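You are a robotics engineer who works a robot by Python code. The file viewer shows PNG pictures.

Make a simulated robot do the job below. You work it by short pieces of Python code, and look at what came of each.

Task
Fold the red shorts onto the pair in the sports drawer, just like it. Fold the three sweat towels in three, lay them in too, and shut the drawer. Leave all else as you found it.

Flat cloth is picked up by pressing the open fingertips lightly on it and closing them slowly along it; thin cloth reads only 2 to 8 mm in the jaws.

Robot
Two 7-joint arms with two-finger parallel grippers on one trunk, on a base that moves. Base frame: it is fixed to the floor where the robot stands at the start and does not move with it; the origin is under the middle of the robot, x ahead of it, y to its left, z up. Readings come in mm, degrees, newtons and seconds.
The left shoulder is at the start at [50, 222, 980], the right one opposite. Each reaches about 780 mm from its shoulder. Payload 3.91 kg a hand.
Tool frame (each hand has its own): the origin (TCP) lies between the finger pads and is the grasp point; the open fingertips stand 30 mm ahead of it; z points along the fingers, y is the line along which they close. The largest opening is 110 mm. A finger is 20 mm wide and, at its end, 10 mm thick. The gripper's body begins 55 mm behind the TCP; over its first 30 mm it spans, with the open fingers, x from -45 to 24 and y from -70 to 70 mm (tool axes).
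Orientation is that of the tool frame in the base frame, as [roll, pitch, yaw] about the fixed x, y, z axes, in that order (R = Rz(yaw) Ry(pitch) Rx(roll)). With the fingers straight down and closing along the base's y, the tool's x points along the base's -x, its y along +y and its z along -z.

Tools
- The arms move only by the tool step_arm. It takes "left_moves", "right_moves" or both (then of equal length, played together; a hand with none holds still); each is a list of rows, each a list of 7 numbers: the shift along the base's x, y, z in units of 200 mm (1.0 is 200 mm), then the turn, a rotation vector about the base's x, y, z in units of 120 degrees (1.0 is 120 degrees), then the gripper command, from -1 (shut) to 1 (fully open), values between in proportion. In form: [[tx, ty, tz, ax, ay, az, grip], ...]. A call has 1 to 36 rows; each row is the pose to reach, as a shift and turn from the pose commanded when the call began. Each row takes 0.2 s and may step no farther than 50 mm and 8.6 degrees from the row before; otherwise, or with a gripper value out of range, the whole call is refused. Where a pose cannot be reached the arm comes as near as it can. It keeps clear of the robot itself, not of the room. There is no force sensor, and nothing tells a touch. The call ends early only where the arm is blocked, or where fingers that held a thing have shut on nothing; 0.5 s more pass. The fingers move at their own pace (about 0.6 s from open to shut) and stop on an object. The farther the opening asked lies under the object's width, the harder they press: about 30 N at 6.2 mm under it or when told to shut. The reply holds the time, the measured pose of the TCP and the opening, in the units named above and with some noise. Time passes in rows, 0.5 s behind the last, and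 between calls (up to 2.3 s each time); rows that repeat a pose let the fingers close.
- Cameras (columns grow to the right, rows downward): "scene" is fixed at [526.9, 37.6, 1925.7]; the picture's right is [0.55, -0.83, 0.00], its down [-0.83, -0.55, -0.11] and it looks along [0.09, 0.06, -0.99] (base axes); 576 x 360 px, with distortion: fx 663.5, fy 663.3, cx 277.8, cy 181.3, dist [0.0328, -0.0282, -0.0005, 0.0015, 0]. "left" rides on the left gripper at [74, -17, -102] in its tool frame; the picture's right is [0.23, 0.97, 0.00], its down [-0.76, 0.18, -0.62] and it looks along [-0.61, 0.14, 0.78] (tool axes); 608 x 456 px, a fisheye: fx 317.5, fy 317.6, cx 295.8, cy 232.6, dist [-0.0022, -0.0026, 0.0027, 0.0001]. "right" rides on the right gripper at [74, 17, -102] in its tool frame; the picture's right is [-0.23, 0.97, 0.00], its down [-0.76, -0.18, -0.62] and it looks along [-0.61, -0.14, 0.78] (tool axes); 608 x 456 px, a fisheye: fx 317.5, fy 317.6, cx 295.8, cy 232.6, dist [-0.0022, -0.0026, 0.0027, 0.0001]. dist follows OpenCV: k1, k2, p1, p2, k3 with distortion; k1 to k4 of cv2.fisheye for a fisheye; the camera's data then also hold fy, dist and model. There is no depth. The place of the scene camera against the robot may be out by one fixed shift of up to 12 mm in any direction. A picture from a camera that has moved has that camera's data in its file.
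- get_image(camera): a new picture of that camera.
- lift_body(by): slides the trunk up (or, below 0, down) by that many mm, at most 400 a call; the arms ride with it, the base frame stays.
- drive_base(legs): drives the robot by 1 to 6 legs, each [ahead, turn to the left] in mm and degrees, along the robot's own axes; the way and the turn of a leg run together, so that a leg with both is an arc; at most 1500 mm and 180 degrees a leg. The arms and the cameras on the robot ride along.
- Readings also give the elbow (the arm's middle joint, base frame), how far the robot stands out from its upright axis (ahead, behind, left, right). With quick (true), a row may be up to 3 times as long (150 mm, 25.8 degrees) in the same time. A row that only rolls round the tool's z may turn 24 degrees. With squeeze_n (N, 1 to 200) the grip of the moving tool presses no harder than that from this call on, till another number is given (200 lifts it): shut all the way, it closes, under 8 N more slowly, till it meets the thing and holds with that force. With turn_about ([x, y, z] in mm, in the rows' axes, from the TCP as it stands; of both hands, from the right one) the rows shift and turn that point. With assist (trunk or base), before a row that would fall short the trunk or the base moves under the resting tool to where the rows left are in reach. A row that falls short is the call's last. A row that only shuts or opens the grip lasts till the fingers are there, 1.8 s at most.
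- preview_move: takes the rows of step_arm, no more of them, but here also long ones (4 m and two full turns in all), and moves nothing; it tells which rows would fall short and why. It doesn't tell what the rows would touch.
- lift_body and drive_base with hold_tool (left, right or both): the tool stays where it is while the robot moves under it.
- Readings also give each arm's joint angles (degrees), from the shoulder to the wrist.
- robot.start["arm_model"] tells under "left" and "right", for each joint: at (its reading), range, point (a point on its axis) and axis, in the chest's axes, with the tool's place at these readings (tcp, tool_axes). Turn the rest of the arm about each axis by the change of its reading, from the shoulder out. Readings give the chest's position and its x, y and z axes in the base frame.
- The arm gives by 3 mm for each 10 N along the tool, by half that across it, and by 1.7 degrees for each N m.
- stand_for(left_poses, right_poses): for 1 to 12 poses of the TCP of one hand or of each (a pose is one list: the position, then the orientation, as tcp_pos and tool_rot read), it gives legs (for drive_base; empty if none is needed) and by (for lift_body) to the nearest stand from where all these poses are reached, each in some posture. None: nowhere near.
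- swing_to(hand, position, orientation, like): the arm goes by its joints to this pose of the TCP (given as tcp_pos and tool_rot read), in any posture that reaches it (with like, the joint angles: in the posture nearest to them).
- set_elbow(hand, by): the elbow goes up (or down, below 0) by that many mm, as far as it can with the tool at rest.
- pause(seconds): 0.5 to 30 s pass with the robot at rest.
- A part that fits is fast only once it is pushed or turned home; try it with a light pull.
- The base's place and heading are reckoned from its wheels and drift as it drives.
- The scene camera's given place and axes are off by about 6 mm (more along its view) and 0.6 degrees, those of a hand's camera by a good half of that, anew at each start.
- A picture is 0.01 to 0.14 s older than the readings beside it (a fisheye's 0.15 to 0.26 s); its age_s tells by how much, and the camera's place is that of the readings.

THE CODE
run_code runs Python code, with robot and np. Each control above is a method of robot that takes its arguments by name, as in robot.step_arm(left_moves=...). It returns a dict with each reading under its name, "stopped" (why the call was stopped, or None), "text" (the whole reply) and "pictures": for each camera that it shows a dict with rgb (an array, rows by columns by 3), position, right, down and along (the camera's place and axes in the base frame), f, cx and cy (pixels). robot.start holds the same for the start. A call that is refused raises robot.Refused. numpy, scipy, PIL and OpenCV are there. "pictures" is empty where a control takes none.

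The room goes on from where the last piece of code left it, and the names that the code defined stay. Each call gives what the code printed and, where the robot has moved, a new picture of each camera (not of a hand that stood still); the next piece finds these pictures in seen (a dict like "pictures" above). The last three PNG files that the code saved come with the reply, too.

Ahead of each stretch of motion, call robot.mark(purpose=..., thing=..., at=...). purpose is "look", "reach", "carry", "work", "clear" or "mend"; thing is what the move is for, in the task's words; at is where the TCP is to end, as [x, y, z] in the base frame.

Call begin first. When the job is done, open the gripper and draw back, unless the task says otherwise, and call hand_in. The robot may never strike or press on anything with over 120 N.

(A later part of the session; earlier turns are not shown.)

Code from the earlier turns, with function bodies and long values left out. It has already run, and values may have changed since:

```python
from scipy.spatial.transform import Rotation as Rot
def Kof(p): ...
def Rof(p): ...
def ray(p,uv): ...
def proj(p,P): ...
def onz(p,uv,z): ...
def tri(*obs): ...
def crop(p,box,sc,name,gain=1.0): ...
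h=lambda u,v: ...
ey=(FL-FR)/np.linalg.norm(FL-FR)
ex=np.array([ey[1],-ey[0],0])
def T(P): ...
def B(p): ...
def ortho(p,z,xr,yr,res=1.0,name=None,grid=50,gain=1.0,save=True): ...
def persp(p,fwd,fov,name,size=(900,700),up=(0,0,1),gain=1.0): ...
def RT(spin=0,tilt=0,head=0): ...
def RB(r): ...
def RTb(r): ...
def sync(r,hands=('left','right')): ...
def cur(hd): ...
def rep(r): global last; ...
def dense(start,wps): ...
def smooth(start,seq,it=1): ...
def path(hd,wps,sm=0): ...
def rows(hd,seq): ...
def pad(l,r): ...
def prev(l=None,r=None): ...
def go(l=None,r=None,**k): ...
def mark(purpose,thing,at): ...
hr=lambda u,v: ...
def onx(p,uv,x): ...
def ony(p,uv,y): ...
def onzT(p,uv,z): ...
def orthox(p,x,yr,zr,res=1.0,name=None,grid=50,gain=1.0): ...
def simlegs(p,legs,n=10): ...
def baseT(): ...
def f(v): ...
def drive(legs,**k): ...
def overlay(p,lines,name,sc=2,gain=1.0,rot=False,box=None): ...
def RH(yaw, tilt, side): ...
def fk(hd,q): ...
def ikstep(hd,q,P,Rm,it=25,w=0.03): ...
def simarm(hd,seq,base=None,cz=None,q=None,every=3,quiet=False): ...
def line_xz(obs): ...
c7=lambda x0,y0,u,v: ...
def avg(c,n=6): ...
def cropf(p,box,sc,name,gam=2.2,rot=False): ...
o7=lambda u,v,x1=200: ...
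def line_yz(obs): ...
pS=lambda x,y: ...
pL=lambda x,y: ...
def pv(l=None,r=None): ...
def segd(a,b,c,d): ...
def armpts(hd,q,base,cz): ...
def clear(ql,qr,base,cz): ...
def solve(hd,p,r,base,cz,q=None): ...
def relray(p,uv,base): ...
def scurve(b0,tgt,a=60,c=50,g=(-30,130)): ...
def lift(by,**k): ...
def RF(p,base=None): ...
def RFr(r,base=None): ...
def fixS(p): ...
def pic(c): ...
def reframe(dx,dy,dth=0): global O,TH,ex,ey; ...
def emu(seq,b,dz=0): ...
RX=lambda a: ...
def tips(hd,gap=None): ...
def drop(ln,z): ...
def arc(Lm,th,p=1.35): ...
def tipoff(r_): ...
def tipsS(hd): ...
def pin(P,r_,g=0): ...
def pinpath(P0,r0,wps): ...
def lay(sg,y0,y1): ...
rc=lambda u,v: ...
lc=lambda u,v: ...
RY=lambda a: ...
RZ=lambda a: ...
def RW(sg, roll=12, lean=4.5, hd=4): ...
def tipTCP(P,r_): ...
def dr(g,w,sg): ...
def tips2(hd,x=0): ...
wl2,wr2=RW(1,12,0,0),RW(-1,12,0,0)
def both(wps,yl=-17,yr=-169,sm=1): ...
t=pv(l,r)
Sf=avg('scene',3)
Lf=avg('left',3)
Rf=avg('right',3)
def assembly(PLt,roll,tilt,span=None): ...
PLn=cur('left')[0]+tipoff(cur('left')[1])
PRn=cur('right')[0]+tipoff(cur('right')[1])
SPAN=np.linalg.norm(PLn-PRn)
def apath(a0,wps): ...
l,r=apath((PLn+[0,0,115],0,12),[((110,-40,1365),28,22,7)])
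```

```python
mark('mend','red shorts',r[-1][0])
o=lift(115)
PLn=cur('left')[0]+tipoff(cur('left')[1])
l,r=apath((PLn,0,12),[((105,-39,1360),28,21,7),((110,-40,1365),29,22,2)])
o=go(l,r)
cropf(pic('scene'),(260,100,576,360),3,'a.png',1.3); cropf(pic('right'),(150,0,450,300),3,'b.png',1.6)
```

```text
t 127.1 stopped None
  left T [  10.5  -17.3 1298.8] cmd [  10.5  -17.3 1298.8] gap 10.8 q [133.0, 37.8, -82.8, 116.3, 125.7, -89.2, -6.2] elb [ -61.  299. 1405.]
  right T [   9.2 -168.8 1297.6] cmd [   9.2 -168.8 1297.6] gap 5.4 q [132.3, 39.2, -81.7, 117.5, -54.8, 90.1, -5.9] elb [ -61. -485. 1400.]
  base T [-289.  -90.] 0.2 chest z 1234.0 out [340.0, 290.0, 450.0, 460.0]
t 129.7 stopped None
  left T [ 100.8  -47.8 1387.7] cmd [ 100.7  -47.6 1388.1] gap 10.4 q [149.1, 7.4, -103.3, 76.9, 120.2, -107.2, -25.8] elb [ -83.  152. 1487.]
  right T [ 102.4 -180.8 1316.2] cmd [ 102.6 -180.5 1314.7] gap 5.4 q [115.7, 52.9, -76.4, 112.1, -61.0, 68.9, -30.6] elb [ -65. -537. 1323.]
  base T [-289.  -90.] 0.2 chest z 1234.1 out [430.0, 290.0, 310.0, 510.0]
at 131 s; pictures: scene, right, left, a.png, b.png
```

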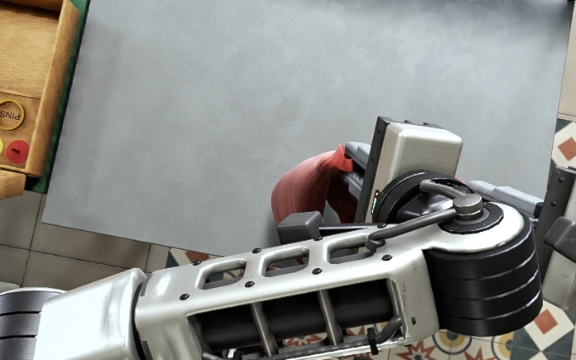

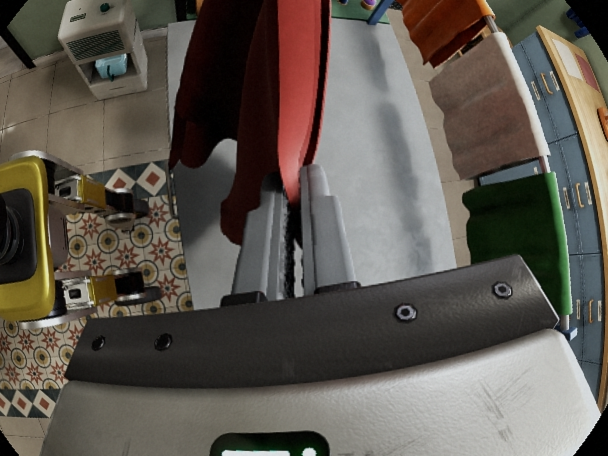

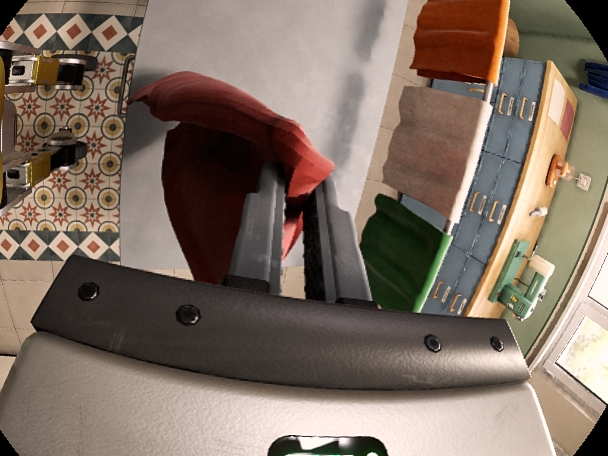

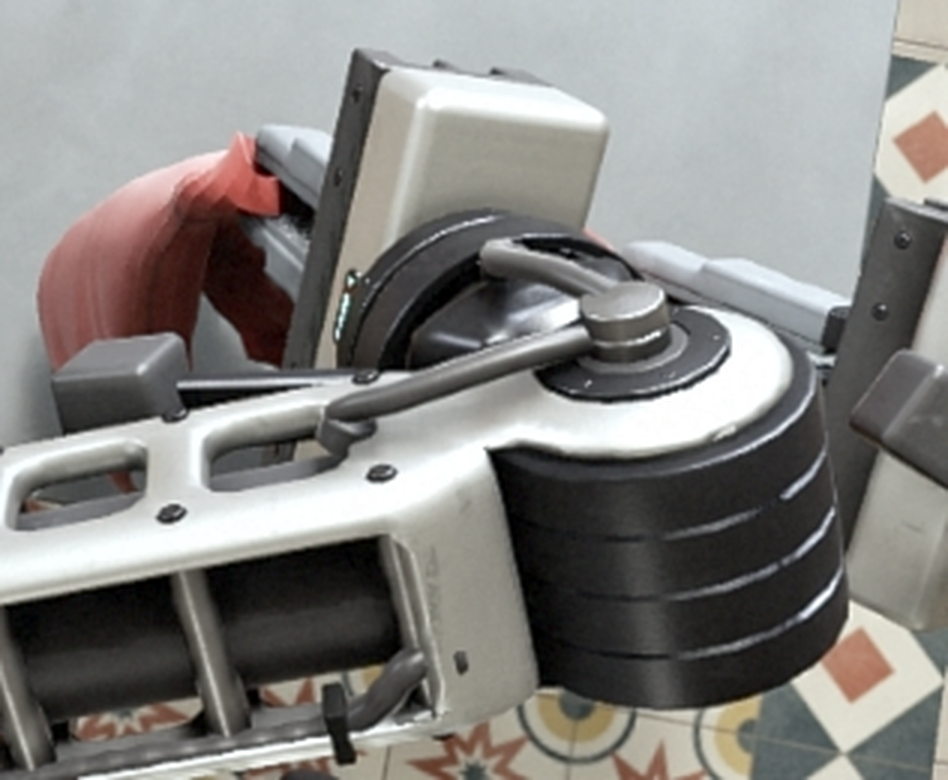

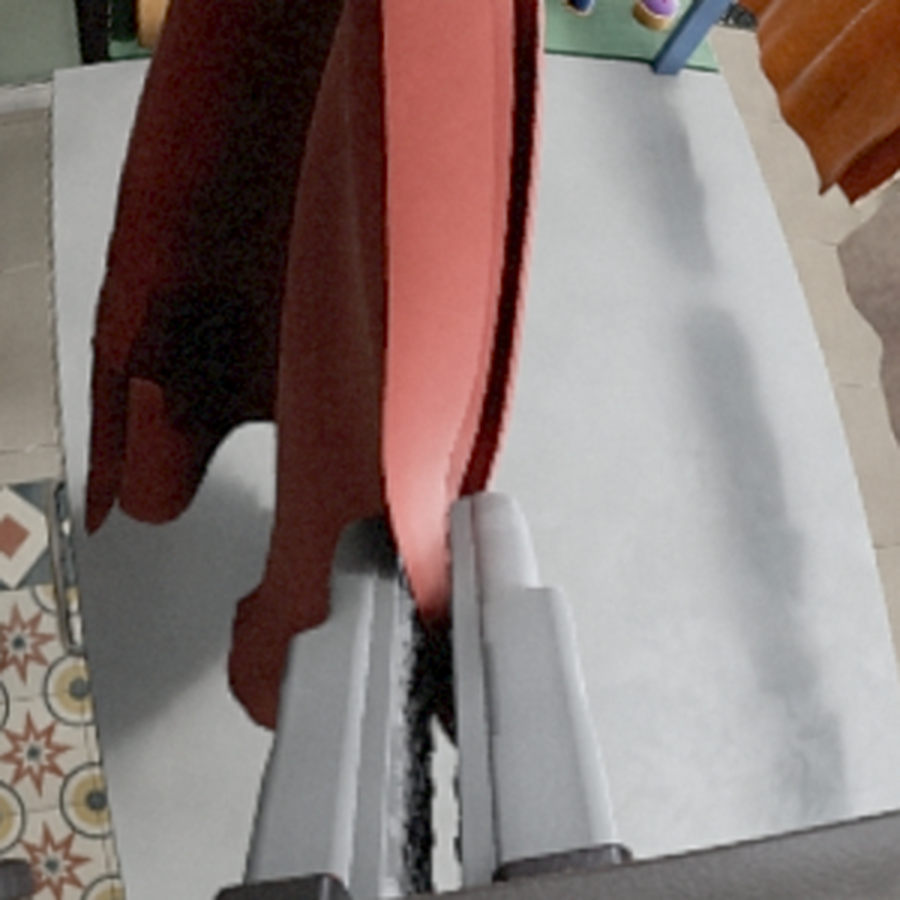

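```python
PLt=np.array([110,-40,1365.])
l,r=apath((PLt,29,22),[(PLt,43,22,3)])
l=dense(cur('left'),[(pin(PLt,RY(-22)*RX(35)*wl2)[0],RY(-22)*RX(35)*wl2,0,3),(None,None,0,4)])
r=r+dense(r[-1],[(None,None,18,1),(None,None,80,3)])
t=pv(l,r); print(t)
if t.startswith('every'):
    mark('mend','red shorts',r[-1][0]); o=go(l,r)
    Rh=pic('right'); Lh=pic('left')
    cropf(Rh,(100,0,500,300),3,'b.png',1.6)
```

```text
every row is in reach
t 141.0 stopped None
  left T [  99.1  -50.3 1387.7] cmd [ 101.   -50.2 1387.2] gap 10.4 q [149.4, 3.5, -104.6, 74.6, 118.9, -111.1, -26.2] elb [ -83.  132. 1488.]
  right T [ 104.5 -165.2 1283.6] cmd [ 104.4 -164.6 1282.5] gap 79.6 q [103.4, 57.9, -74.4, 117.3, -58.4, 53.6, -39.7] elb [ -70. -554. 1280.]
  base T [-289.  -90.] 0.2 chest z 1234.1 out [450.0, 290.0, 290.0, 530.0]
at 142 s; pictures: scene, right, left, b.png
```

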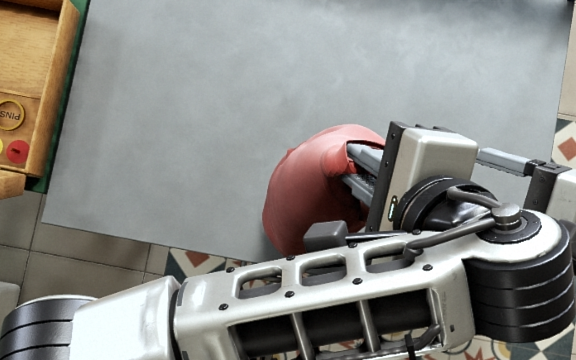

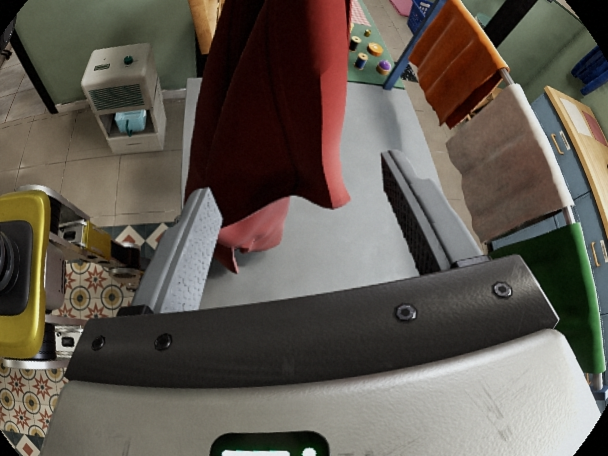

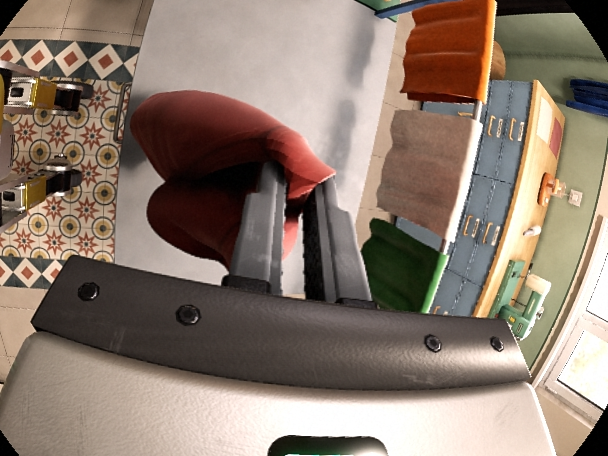

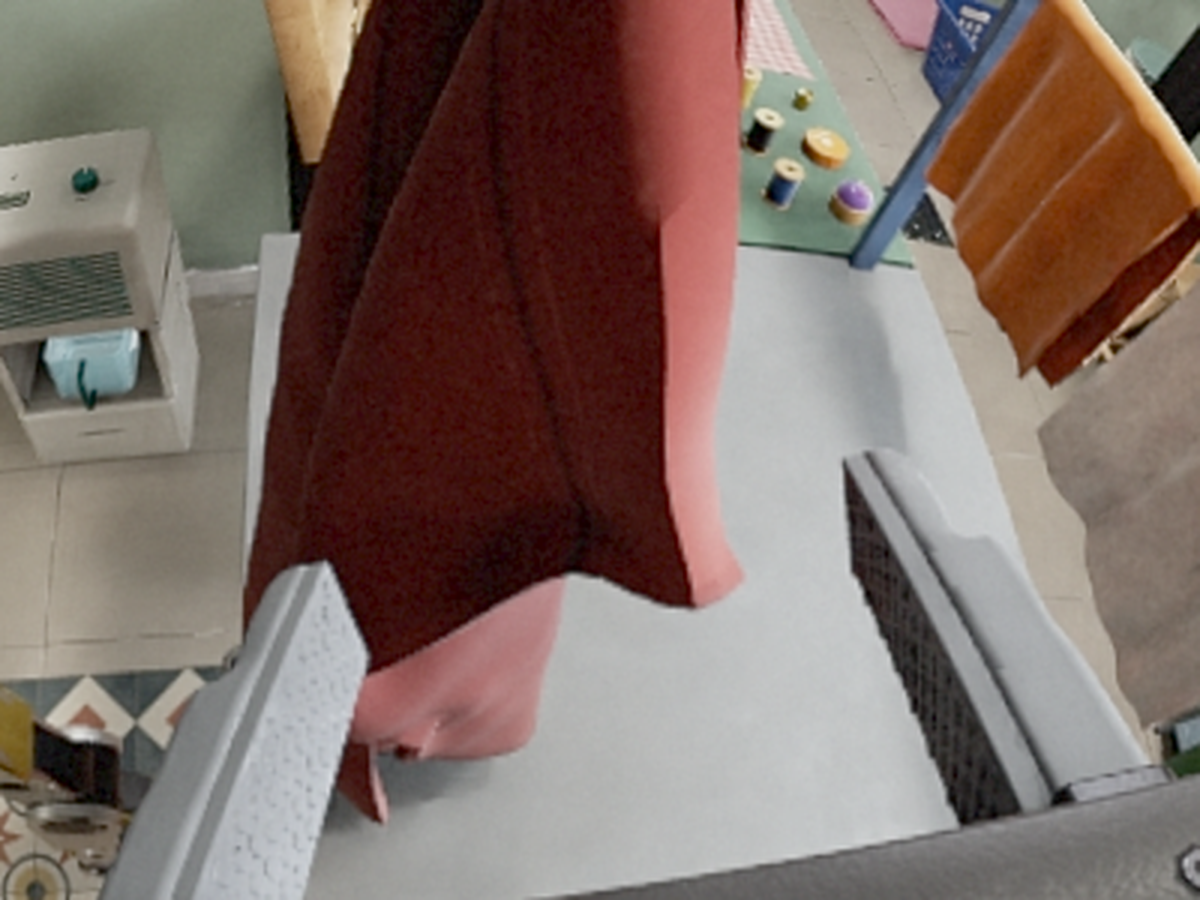

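```python
Rh=avg('right',4); Lh=avg('left',3); Sh=avg('scene',2)
cropf(Rh,(170,0,420,290),4,'a.png',2.6); cropf(Lh,(120,70,360,310),4,'b.png',2.0); cropf(Sh,(250,100,460,270),5,'c.png',1.5)
PLt=cur('left')[0]+tipoff(cur('left')[1]); print('left pinch',PLt,'right cam',T(Rh['position']).round(),'right',cur('right')[0].round(),cur('right')[1].as_matrix().round(2))
def rayT(p,uv):
    d=ray(p,uv)[0]; return T(p['position']),np.array([d@ex,d@ey,d[2]])
for uv in((346,195),(332,202),(292,190),(346,70)):
    o_,d_=rayT(Rh,uv); print(uv,[( (o_+d_*t).round().tolist(),round(np.linalg.norm(o_+d_*t-PLt))) for t in(140,160,180,200,220)])
```

```text
left pinch [ 110.  -40. 1365.] right cam [  77. -205. 1400.] right [ 104. -165. 1283.] [[-0.31  0.93  0.21]
 [ 0.57  0.    0.82]
 [ 0.76  0.37 -0.53]]
(346, 195) [([130.0, -153.0, 1282.0], 141), ([137.0, -145.0, 1265.0], 147), ([145.0, -138.0, 1248.0], 156), ([152.0, -130.0, 1231.0], 167), ([160.0, -123.0, 1214.0], 179)]
(332, 202) [([124.0, -154.0, 1279.0], 144), ([131.0, -147.0, 1262.0], 150), ([137.0, -140.0, 1244.0], 159), ([144.0, -133.0, 1227.0], 170), ([151.0, -125.0, 1209.0], 182)]
(292, 190) [([107.0, -147.0, 1277.0], 139), ([111.0, -139.0, 1259.0], 145), ([116.0, -130.0, 1242.0], 153), ([120.0, -122.0, 1224.0], 164), ([125.0, -114.0, 1206.0], 176)]
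(346, 70) [([128.0, -108.0, 1314.0], 87), ([135.0, -94.0, 1301.0], 87), ([143.0, -80.0, 1289.0], 92), ([150.0, -67.0, 1277.0], 101), ([158.0, -53.0, 1264.0], 112)]
at 144 s; pictures: a.png, b.png, c.png
```

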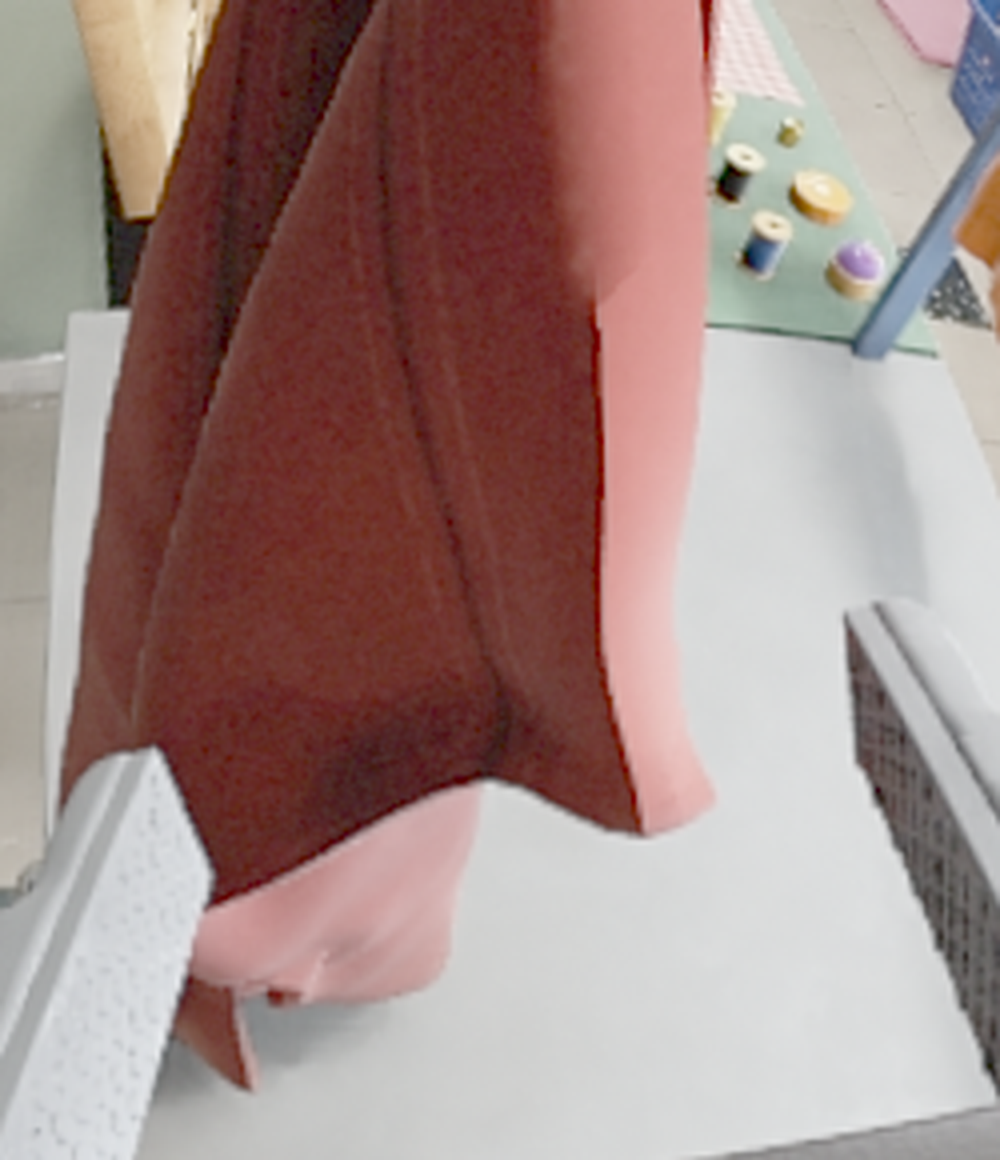

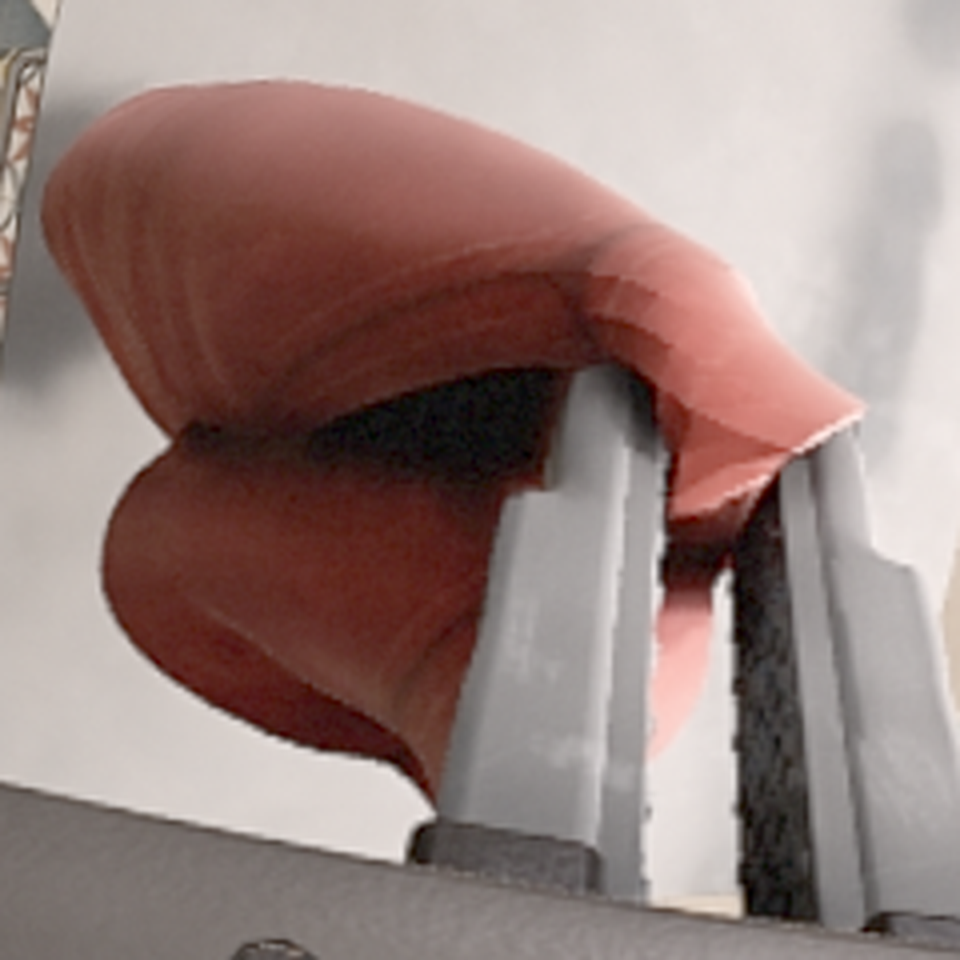

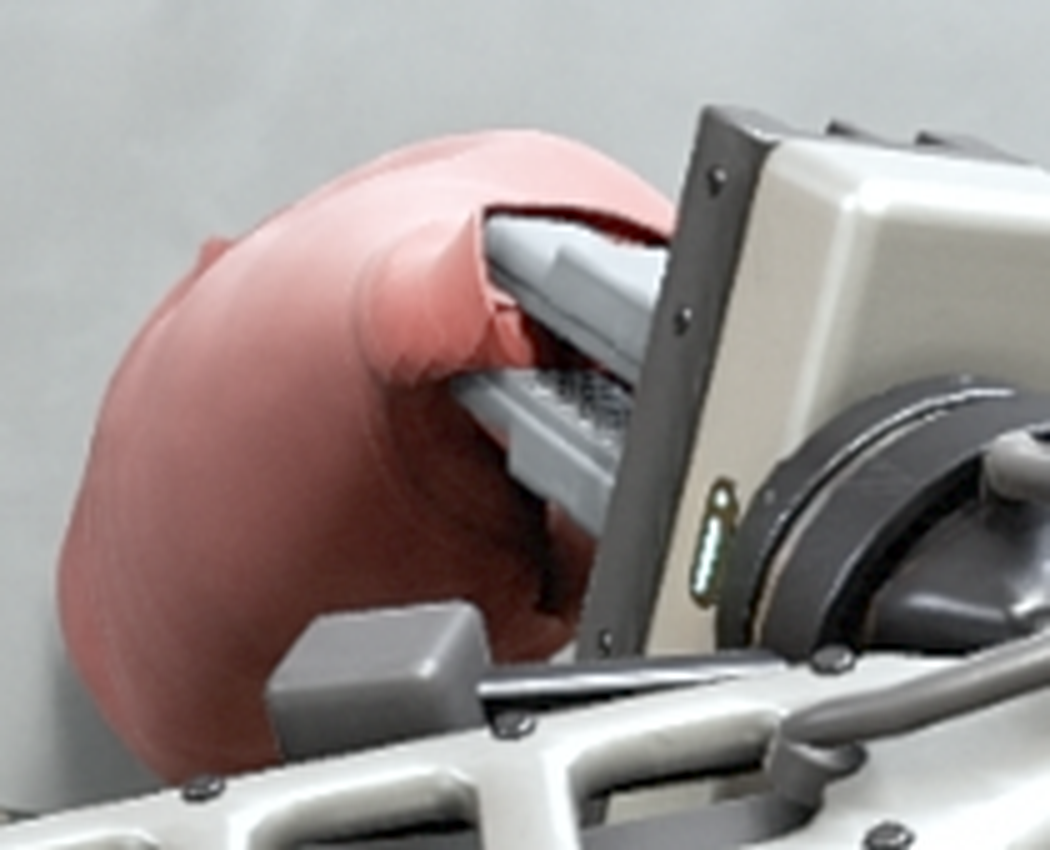

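```python
rl0=cur('left')[1]; rl1=RZ(-72)*rl0; PL1=np.array([175,-30,1365.])
l=pinpath(PLt,rl0,[(PL1,rl1,0,12)]); l=smooth(cur('left'),l+[l[-1]],2)
rr1=RX(68)*RT(-90,0,0)
r=path('right',[((104,-195,1290),None,90,2),((104,-190,1268),rr1,100,len(l)-2)])
t=pv(l,r); print(t)
if t.startswith('every'):
    mark('mend','red shorts',r[-1][0]); o=go(l,r)
    Ri=avg('right',4); cropf(Ri,(150,0,470,300),3,'a.png',2.4)
```

```text
every row is in reach
t 147.2 stopped None
  left T [ 160.5  -24.  1388.8] cmd [ 162.6  -24.6 1387.2] gap 10.4 q [135.7, 27.1, -90.1, 85.4, 110.2, -87.9, -94.7] elb [ -49.  251. 1430.]
  right T [ 103.5 -190.7 1269. ] cmd [ 104. -190. 1268.] gap 99.4 q [93.1, 62.1, -72.7, 111.2, -35.5, 55.8, -47.0] elb [ -83. -566. 1248.]
  base T [-289.  -90.] 0.2 chest z 1234.1 out [480.0, 290.0, 400.0, 540.0]
at 149 s; pictures: scene, right, left, a.png
```

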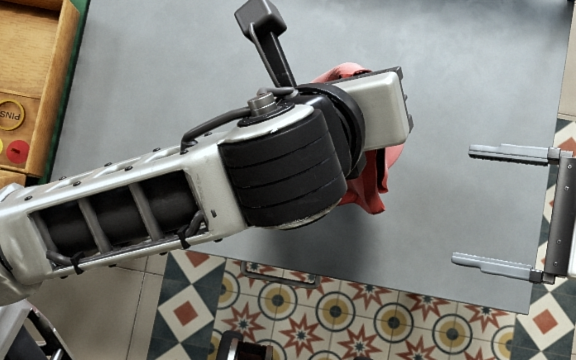

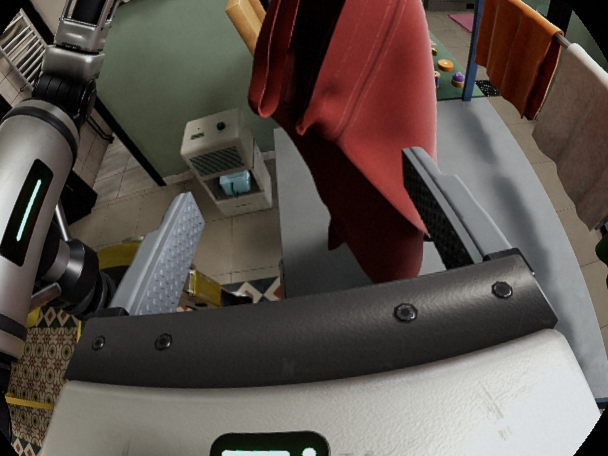

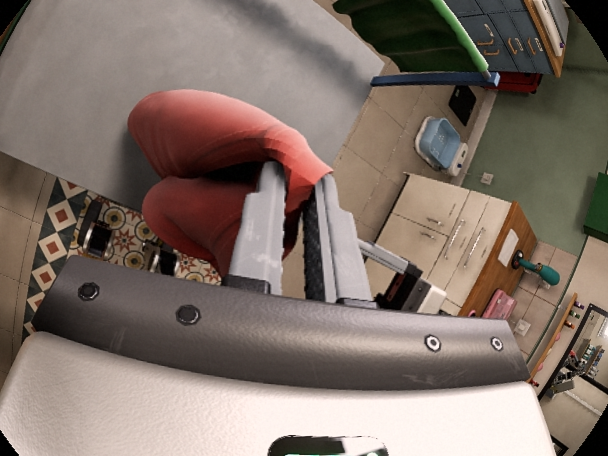

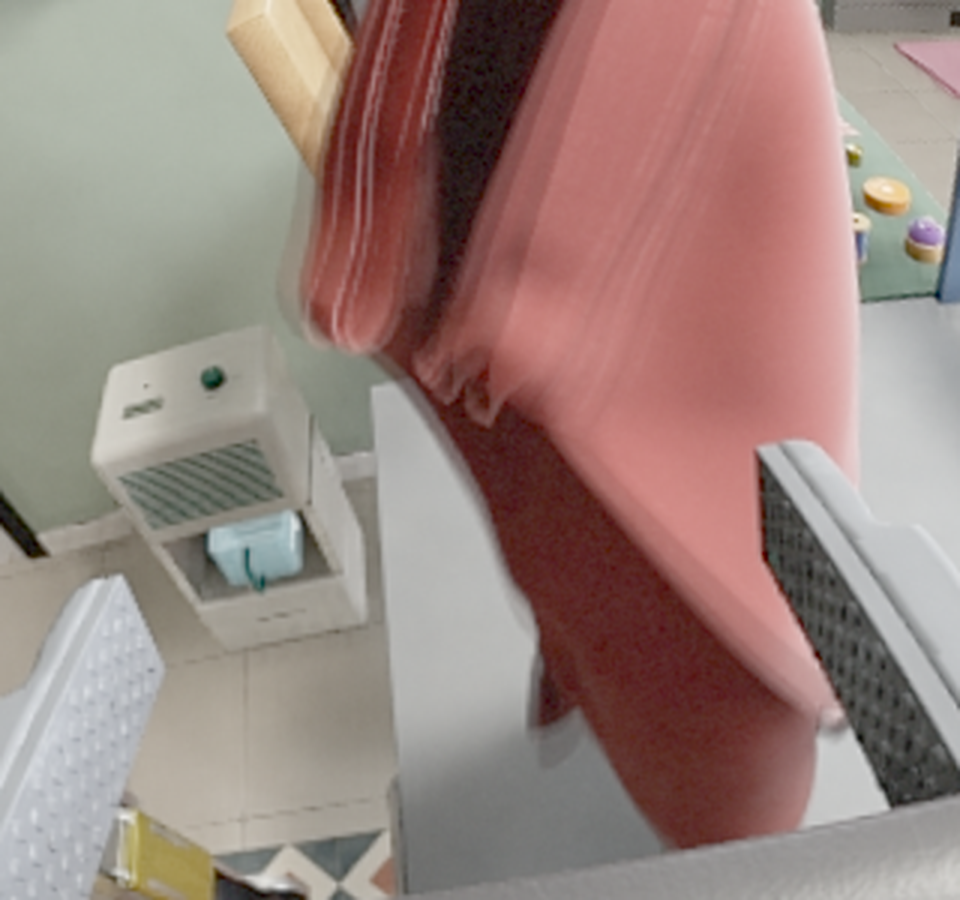

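```python
o=robot.pause(seconds=2)
Ri=pic('right'); Si=pic('scene')
cropf(Ri,(220,0,400,180),5,'a.png',2.0); cropf(Si,(320,130,430,230),9,'b.png',1.3)
print(T(Ri['position']).round())
```

```text
[ 122. -257. 1376.]
at 153 s; pictures: scene, a.png, b.png
```

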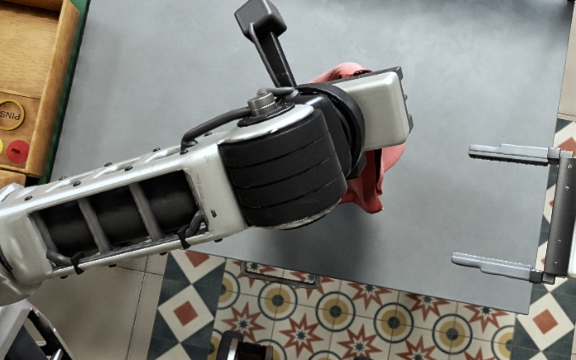

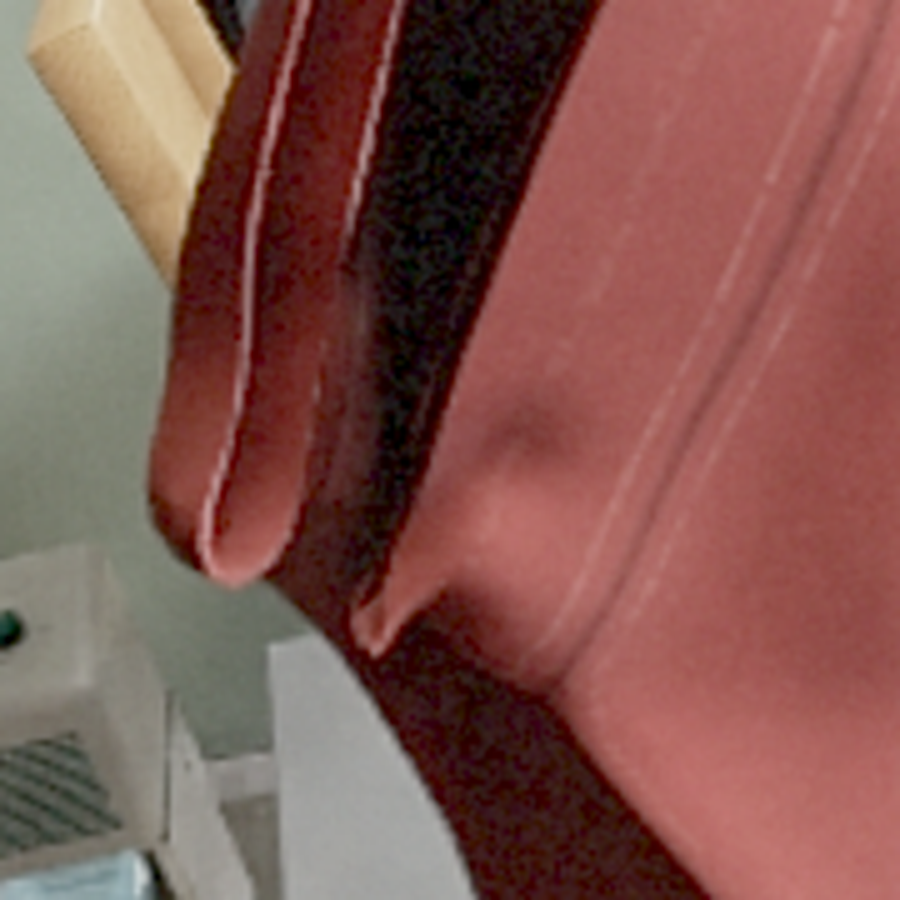

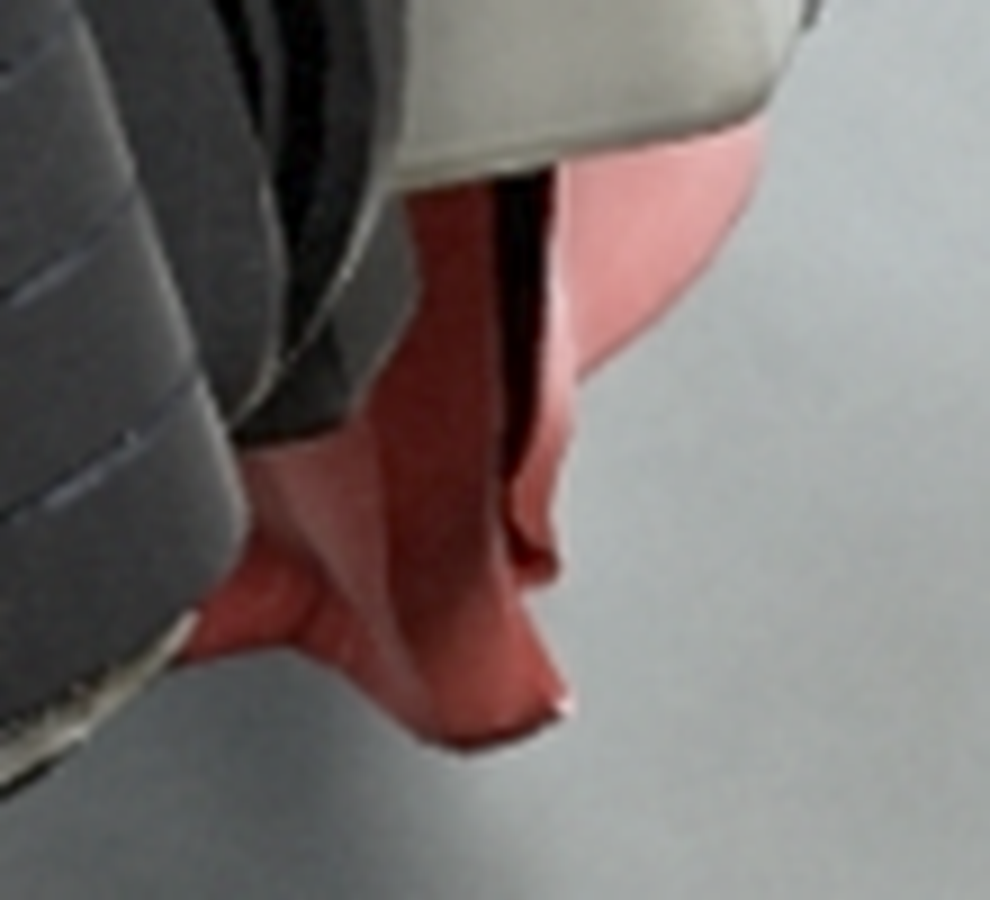

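```python
for k,ob in {'near':[(Ri,(266,116.5)),(Si,(377,211))],'far':[(Ri,(294.5,130.5)),(Si,(380,194))],'nearseam':[(Ri,(251,104)),(Si,(353,201))]}.items():
    X,e=tri(*ob); print(k,T(X).round(1),e,np.linalg.norm(T(X)-PL1).round())
p,r_,g=cur('right'); M=r_.as_matrix()
for s in(1,-1): print(proj(Si,B(p+M@np.array([10,s*(g/2+5),30]))).round(1))
print('far seam on planes',[ (y,ony(Ri,[(332,138),(370,40),(335,10)],y).round().tolist()) for y in(-95,-80,-65)])
cropf(Si,(440,130,520,290),6,'a.png',1.0)
```

```text
near [  84.7  -80.7 1238.2] [0.4, 0.4] 164.0
far [ 103.   -83.3 1222. ] [1.3, 1.3] 169.0
nearseam [  81.7  -57.1 1237.8] [8.7, 8.7] 160.0
[[470.4 150.4]]
[[453.1 259.1]]
far seam on planes [(-95, [[127.0, -95.0, 1218.0], [158.0, -95.0, 1290.0], [142.0, -95.0, 1312.0]]), (-80, [[127.0, -80.0, 1203.0], [162.0, -80.0, 1282.0], [143.0, -80.0, 1306.0]]), (-65, [[128.0, -65.0, 1189.0], [165.0, -65.0, 1274.0], [145.0, -65.0, 1300.0]])]
at 153 s; pictures: a.png
```

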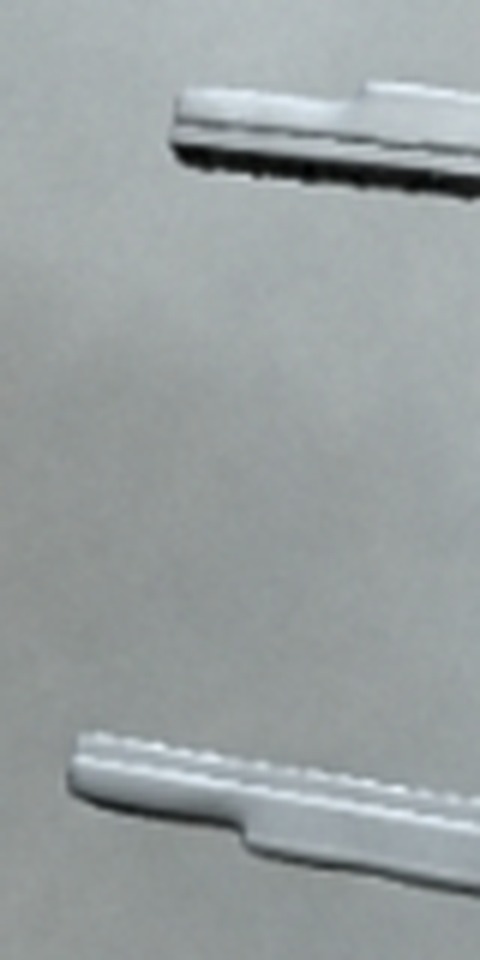

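```python
zt=np.array([0.1,0.99,0.0]); zt/=np.linalg.norm(zt); yt=np.array([0.9,0,-0.43]); yt-=zt*(yt@zt); yt/=np.linalg.norm(yt)
rg=Rot.from_matrix(np.c_[np.cross(yt,zt),yt,zt]); print(rg.as_matrix().round(2))
Gp=np.array([104,-73,1250.])+yt*3
r=path('right',[(Gp-zt*55,rg,88,5),(Gp,rg,88,3)])
t=pv(r=r); print(t)
if t.startswith('every'):
    mark('mend','red shorts',Gp); o=go(r=r)
    cropf(pic('right'),(120,0,500,330),3,'a.png',2.2)
```

```text
[[ 0.43  0.9   0.1 ]
 [-0.04 -0.09  0.99]
 [ 0.9  -0.43  0.  ]]
every row is in reach
t 155.3 stopped None
  left T [ 160.8  -24.2 1388.1] cmd [ 162.6  -24.6 1387.2] gap 10.4 q [135.7, 27.0, -90.1, 85.5, 110.1, -87.9, -94.6] elb [ -48.  250. 1430.]
  right T [ 107.1  -73.3 1250. ] cmd [ 106.7  -73.3 1248.7] gap 88.6 q [82.7, 48.9, -78.2, 119.0, -28.5, 16.8, -35.9] elb [ -30. -523. 1212.]
  base T [-289.  -90.] 0.2 chest z 1234.1 out [480.0, 290.0, 400.0, 500.0]
at 156 s; pictures: scene, right, a.png
```

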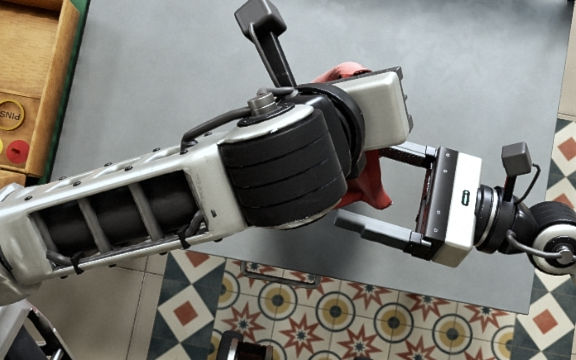

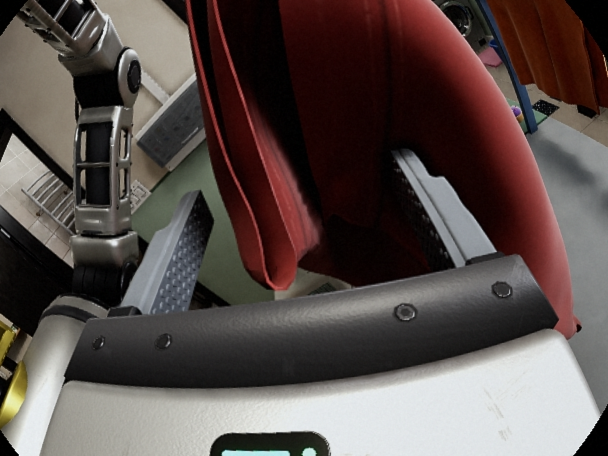

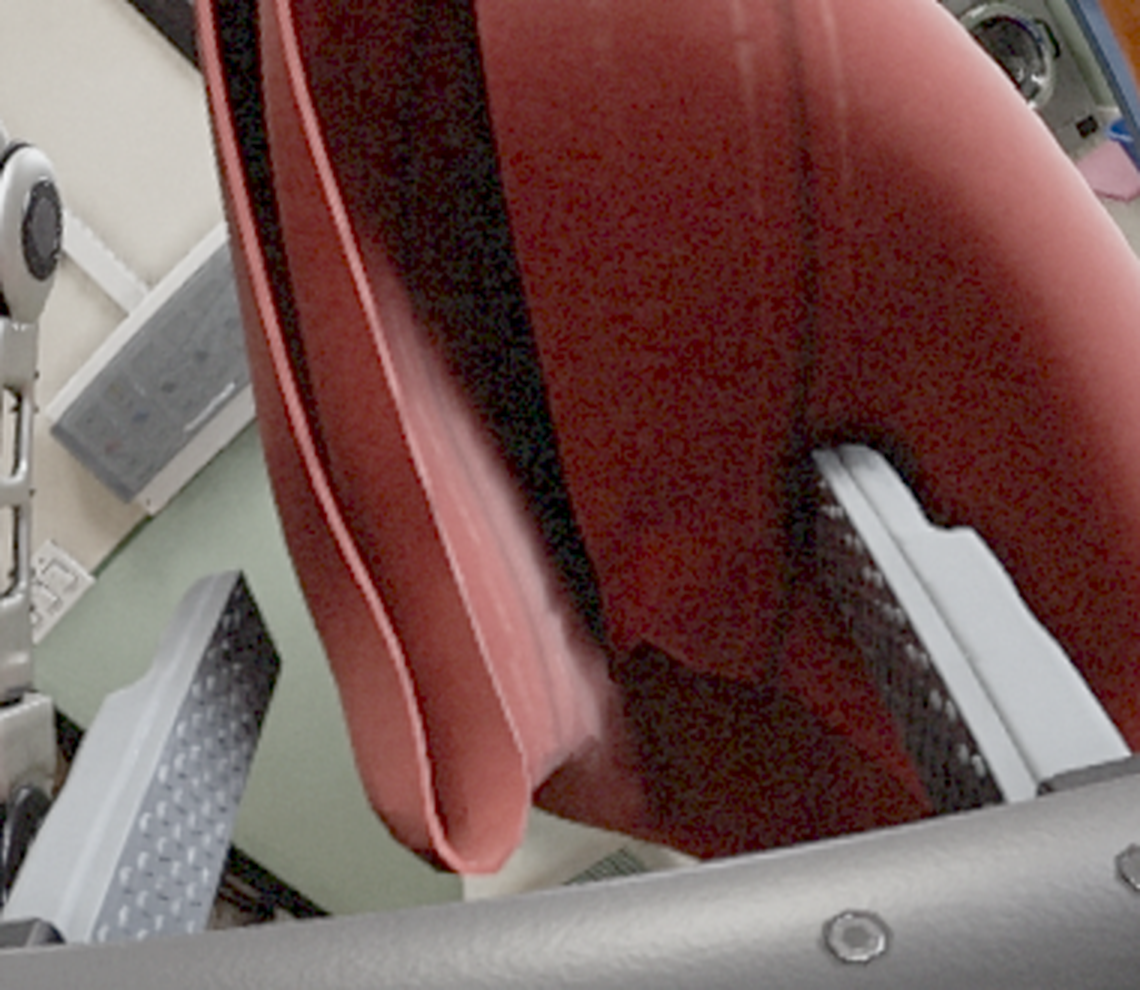

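```python
xt=rg.as_matrix()[:,0]
rg2=Rot.from_rotvec(-xt*np.radians(31))*rg; print(rg2.as_matrix().round(2))
Gp2=Gp-zt*3-yt*3
r=path('right',[(Gp2,rg2,110,6)])
t=pv(r=r); print(t)
if t.startswith('every'):
    mark('mend','red shorts',Gp2); o=go(r=r); o=robot.pause(seconds=1.5)
    Rj=pic('right'); Sj=pic('scene')
    cropf(Rj,(120,0,500,330),3,'a.png',2.2); cropf(Sj,(310,110,450,260),6,'b.png',1.3)
```

```text
[[ 0.43  0.72  0.55]
 [-0.04 -0.59  0.81]
 [ 0.9  -0.37 -0.22]]
every row is in reach
t 160.3 stopped None
  left T [ 160.7  -24.4 1388.1] cmd [ 162.6  -24.6 1387.2] gap 10.4 q [135.8, 27.0, -90.1, 85.3, 110.2, -87.9, -94.7] elb [ -48.  250. 1430.]
  right T [ 103.4  -76.9 1251.1] cmd [ 103.7  -76.  1250. ] gap 110.2 q [142.6, 36.5, -130.3, 135.4, -5.8, -24.7, -25.4] elb [ -77. -477. 1423.]
  base T [-289.  -90.] 0.2 chest z 1233.4 out [480.0, 290.0, 400.0, 460.0]
at 163 s; pictures: scene, right, a.png, b.png
```

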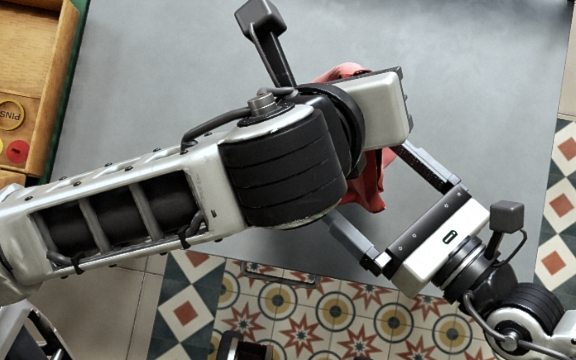

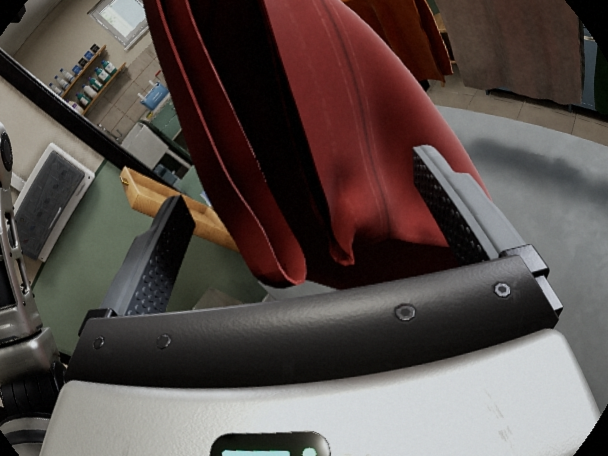

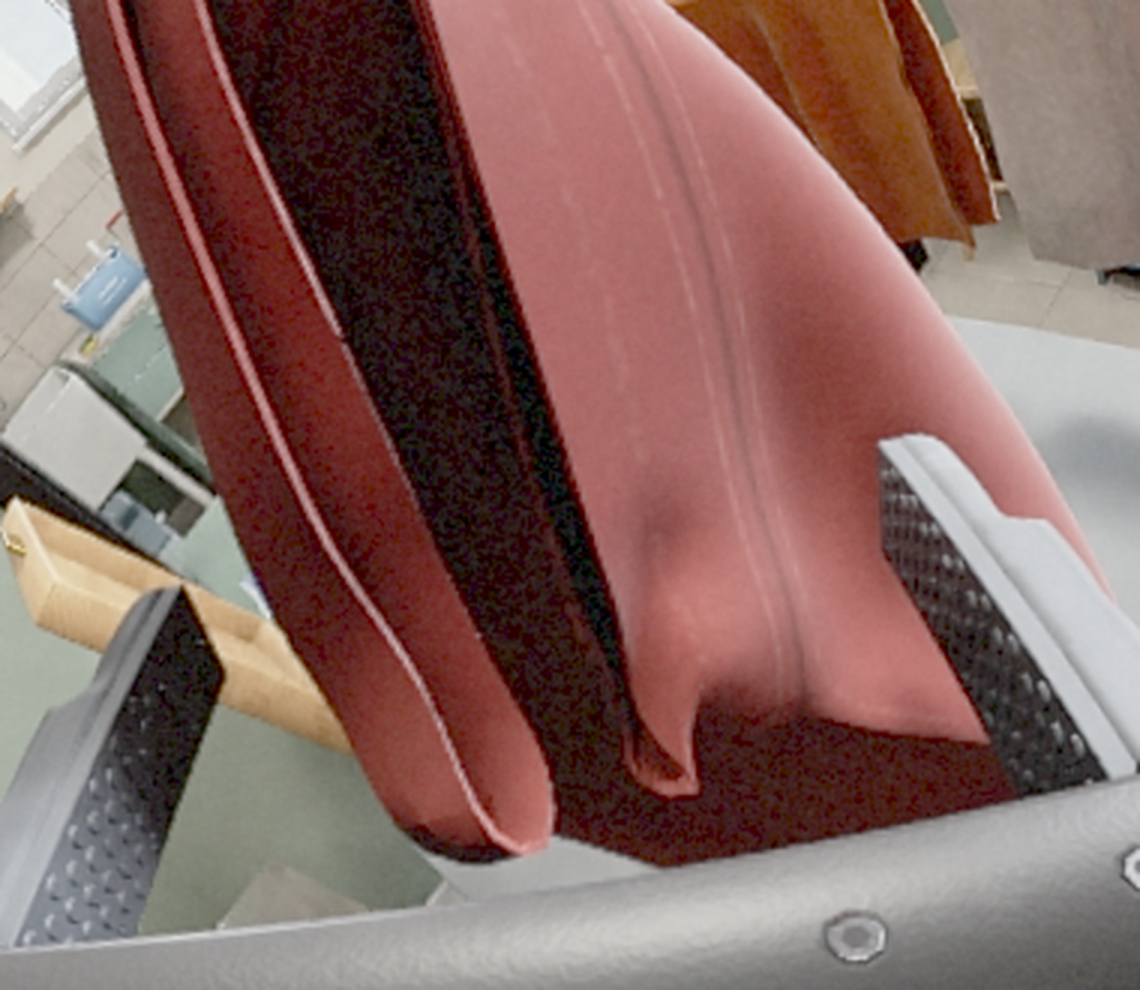

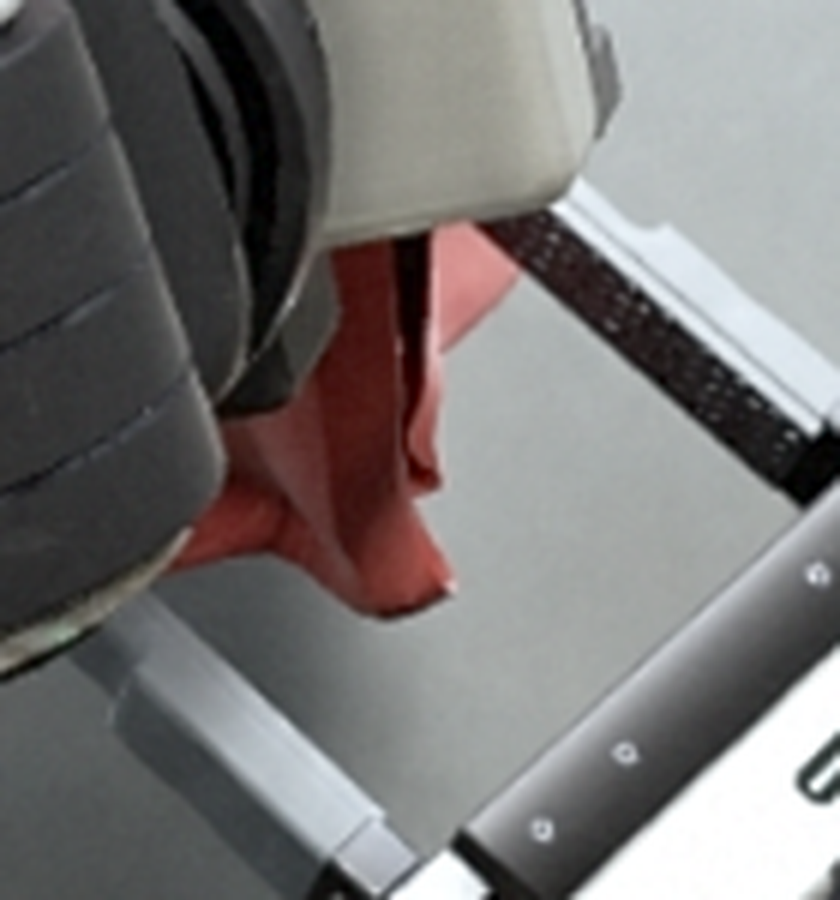

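```python
p,r_,g=cur('right')
for k,ob in {'near':[(Ri,(266,116.5)),(Rj,(291.5,284))],'far':[(Ri,(294.5,130.5)),(Rj,(346.5,265))],'farseam':[(Ri,(332,138)),(Rj,(388,237))],'nearseam':[(Ri,(252,103)),(Rj,(254,275))]}.items():
    X,e=tri(*ob); print(k,T(X).round(1),e,'tool',r_.inv().apply(T(X)-p).round(1))
```

```text
near [  84.   -80.6 1237.6] [1.1, 1.1] tool [-19.4  -6.8 -11.8]
far [ 102.8  -92.9 1230.3] [0.0, 0.0] tool [-17.4  16.7  -9.8]
farseam [ 126.8  -88.6 1211.4] [0.4, 0.4] tool [-24.3  38.3  11.1]
nearseam [  74.7  -60.3 1238.5] [0.2, 0.2] tool [-23.5 -25.8  -0.7]
at 163 s; pictures: none, as the robot has not moved
```

```python
M=r_.as_matrix(); Gc=p+M@np.array([1,5,-5])
r=path('right',[(Gc,None,90,2),(None,None,12,7),(None,None,0,1)])
mark('mend','red shorts',Gc); o=go(r=r)
Rk=pic('right'); cropf(Rk,(150,0,470,330),3,'a.png',2.2); cropf(pic('scene'),(310,110,450,260),6,'b.png',1.3)
```

```text
t 167.0 stopped None
  left T [ 160.9  -24.3 1387.9] cmd [ 162.6  -24.6 1387.2] gap 10.4 q [135.8, 27.0, -90.1, 85.4, 110.1, -87.9, -94.7] elb [ -48.  250. 1430.]
  right T [ 105.1  -83.6 1251.1] cmd [ 105.   -83.  1250.2] gap 10.8 q [142.6, 38.2, -130.9, 135.6, -6.5, -23.5, -25.9] elb [ -81. -484. 1419.]
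  base T [-289.  -90.] 0.2 chest z 1233.4 out [480.0, 290.0, 400.0, 470.0]
at 167 s; pictures: scene, right, a.png, b.png
```

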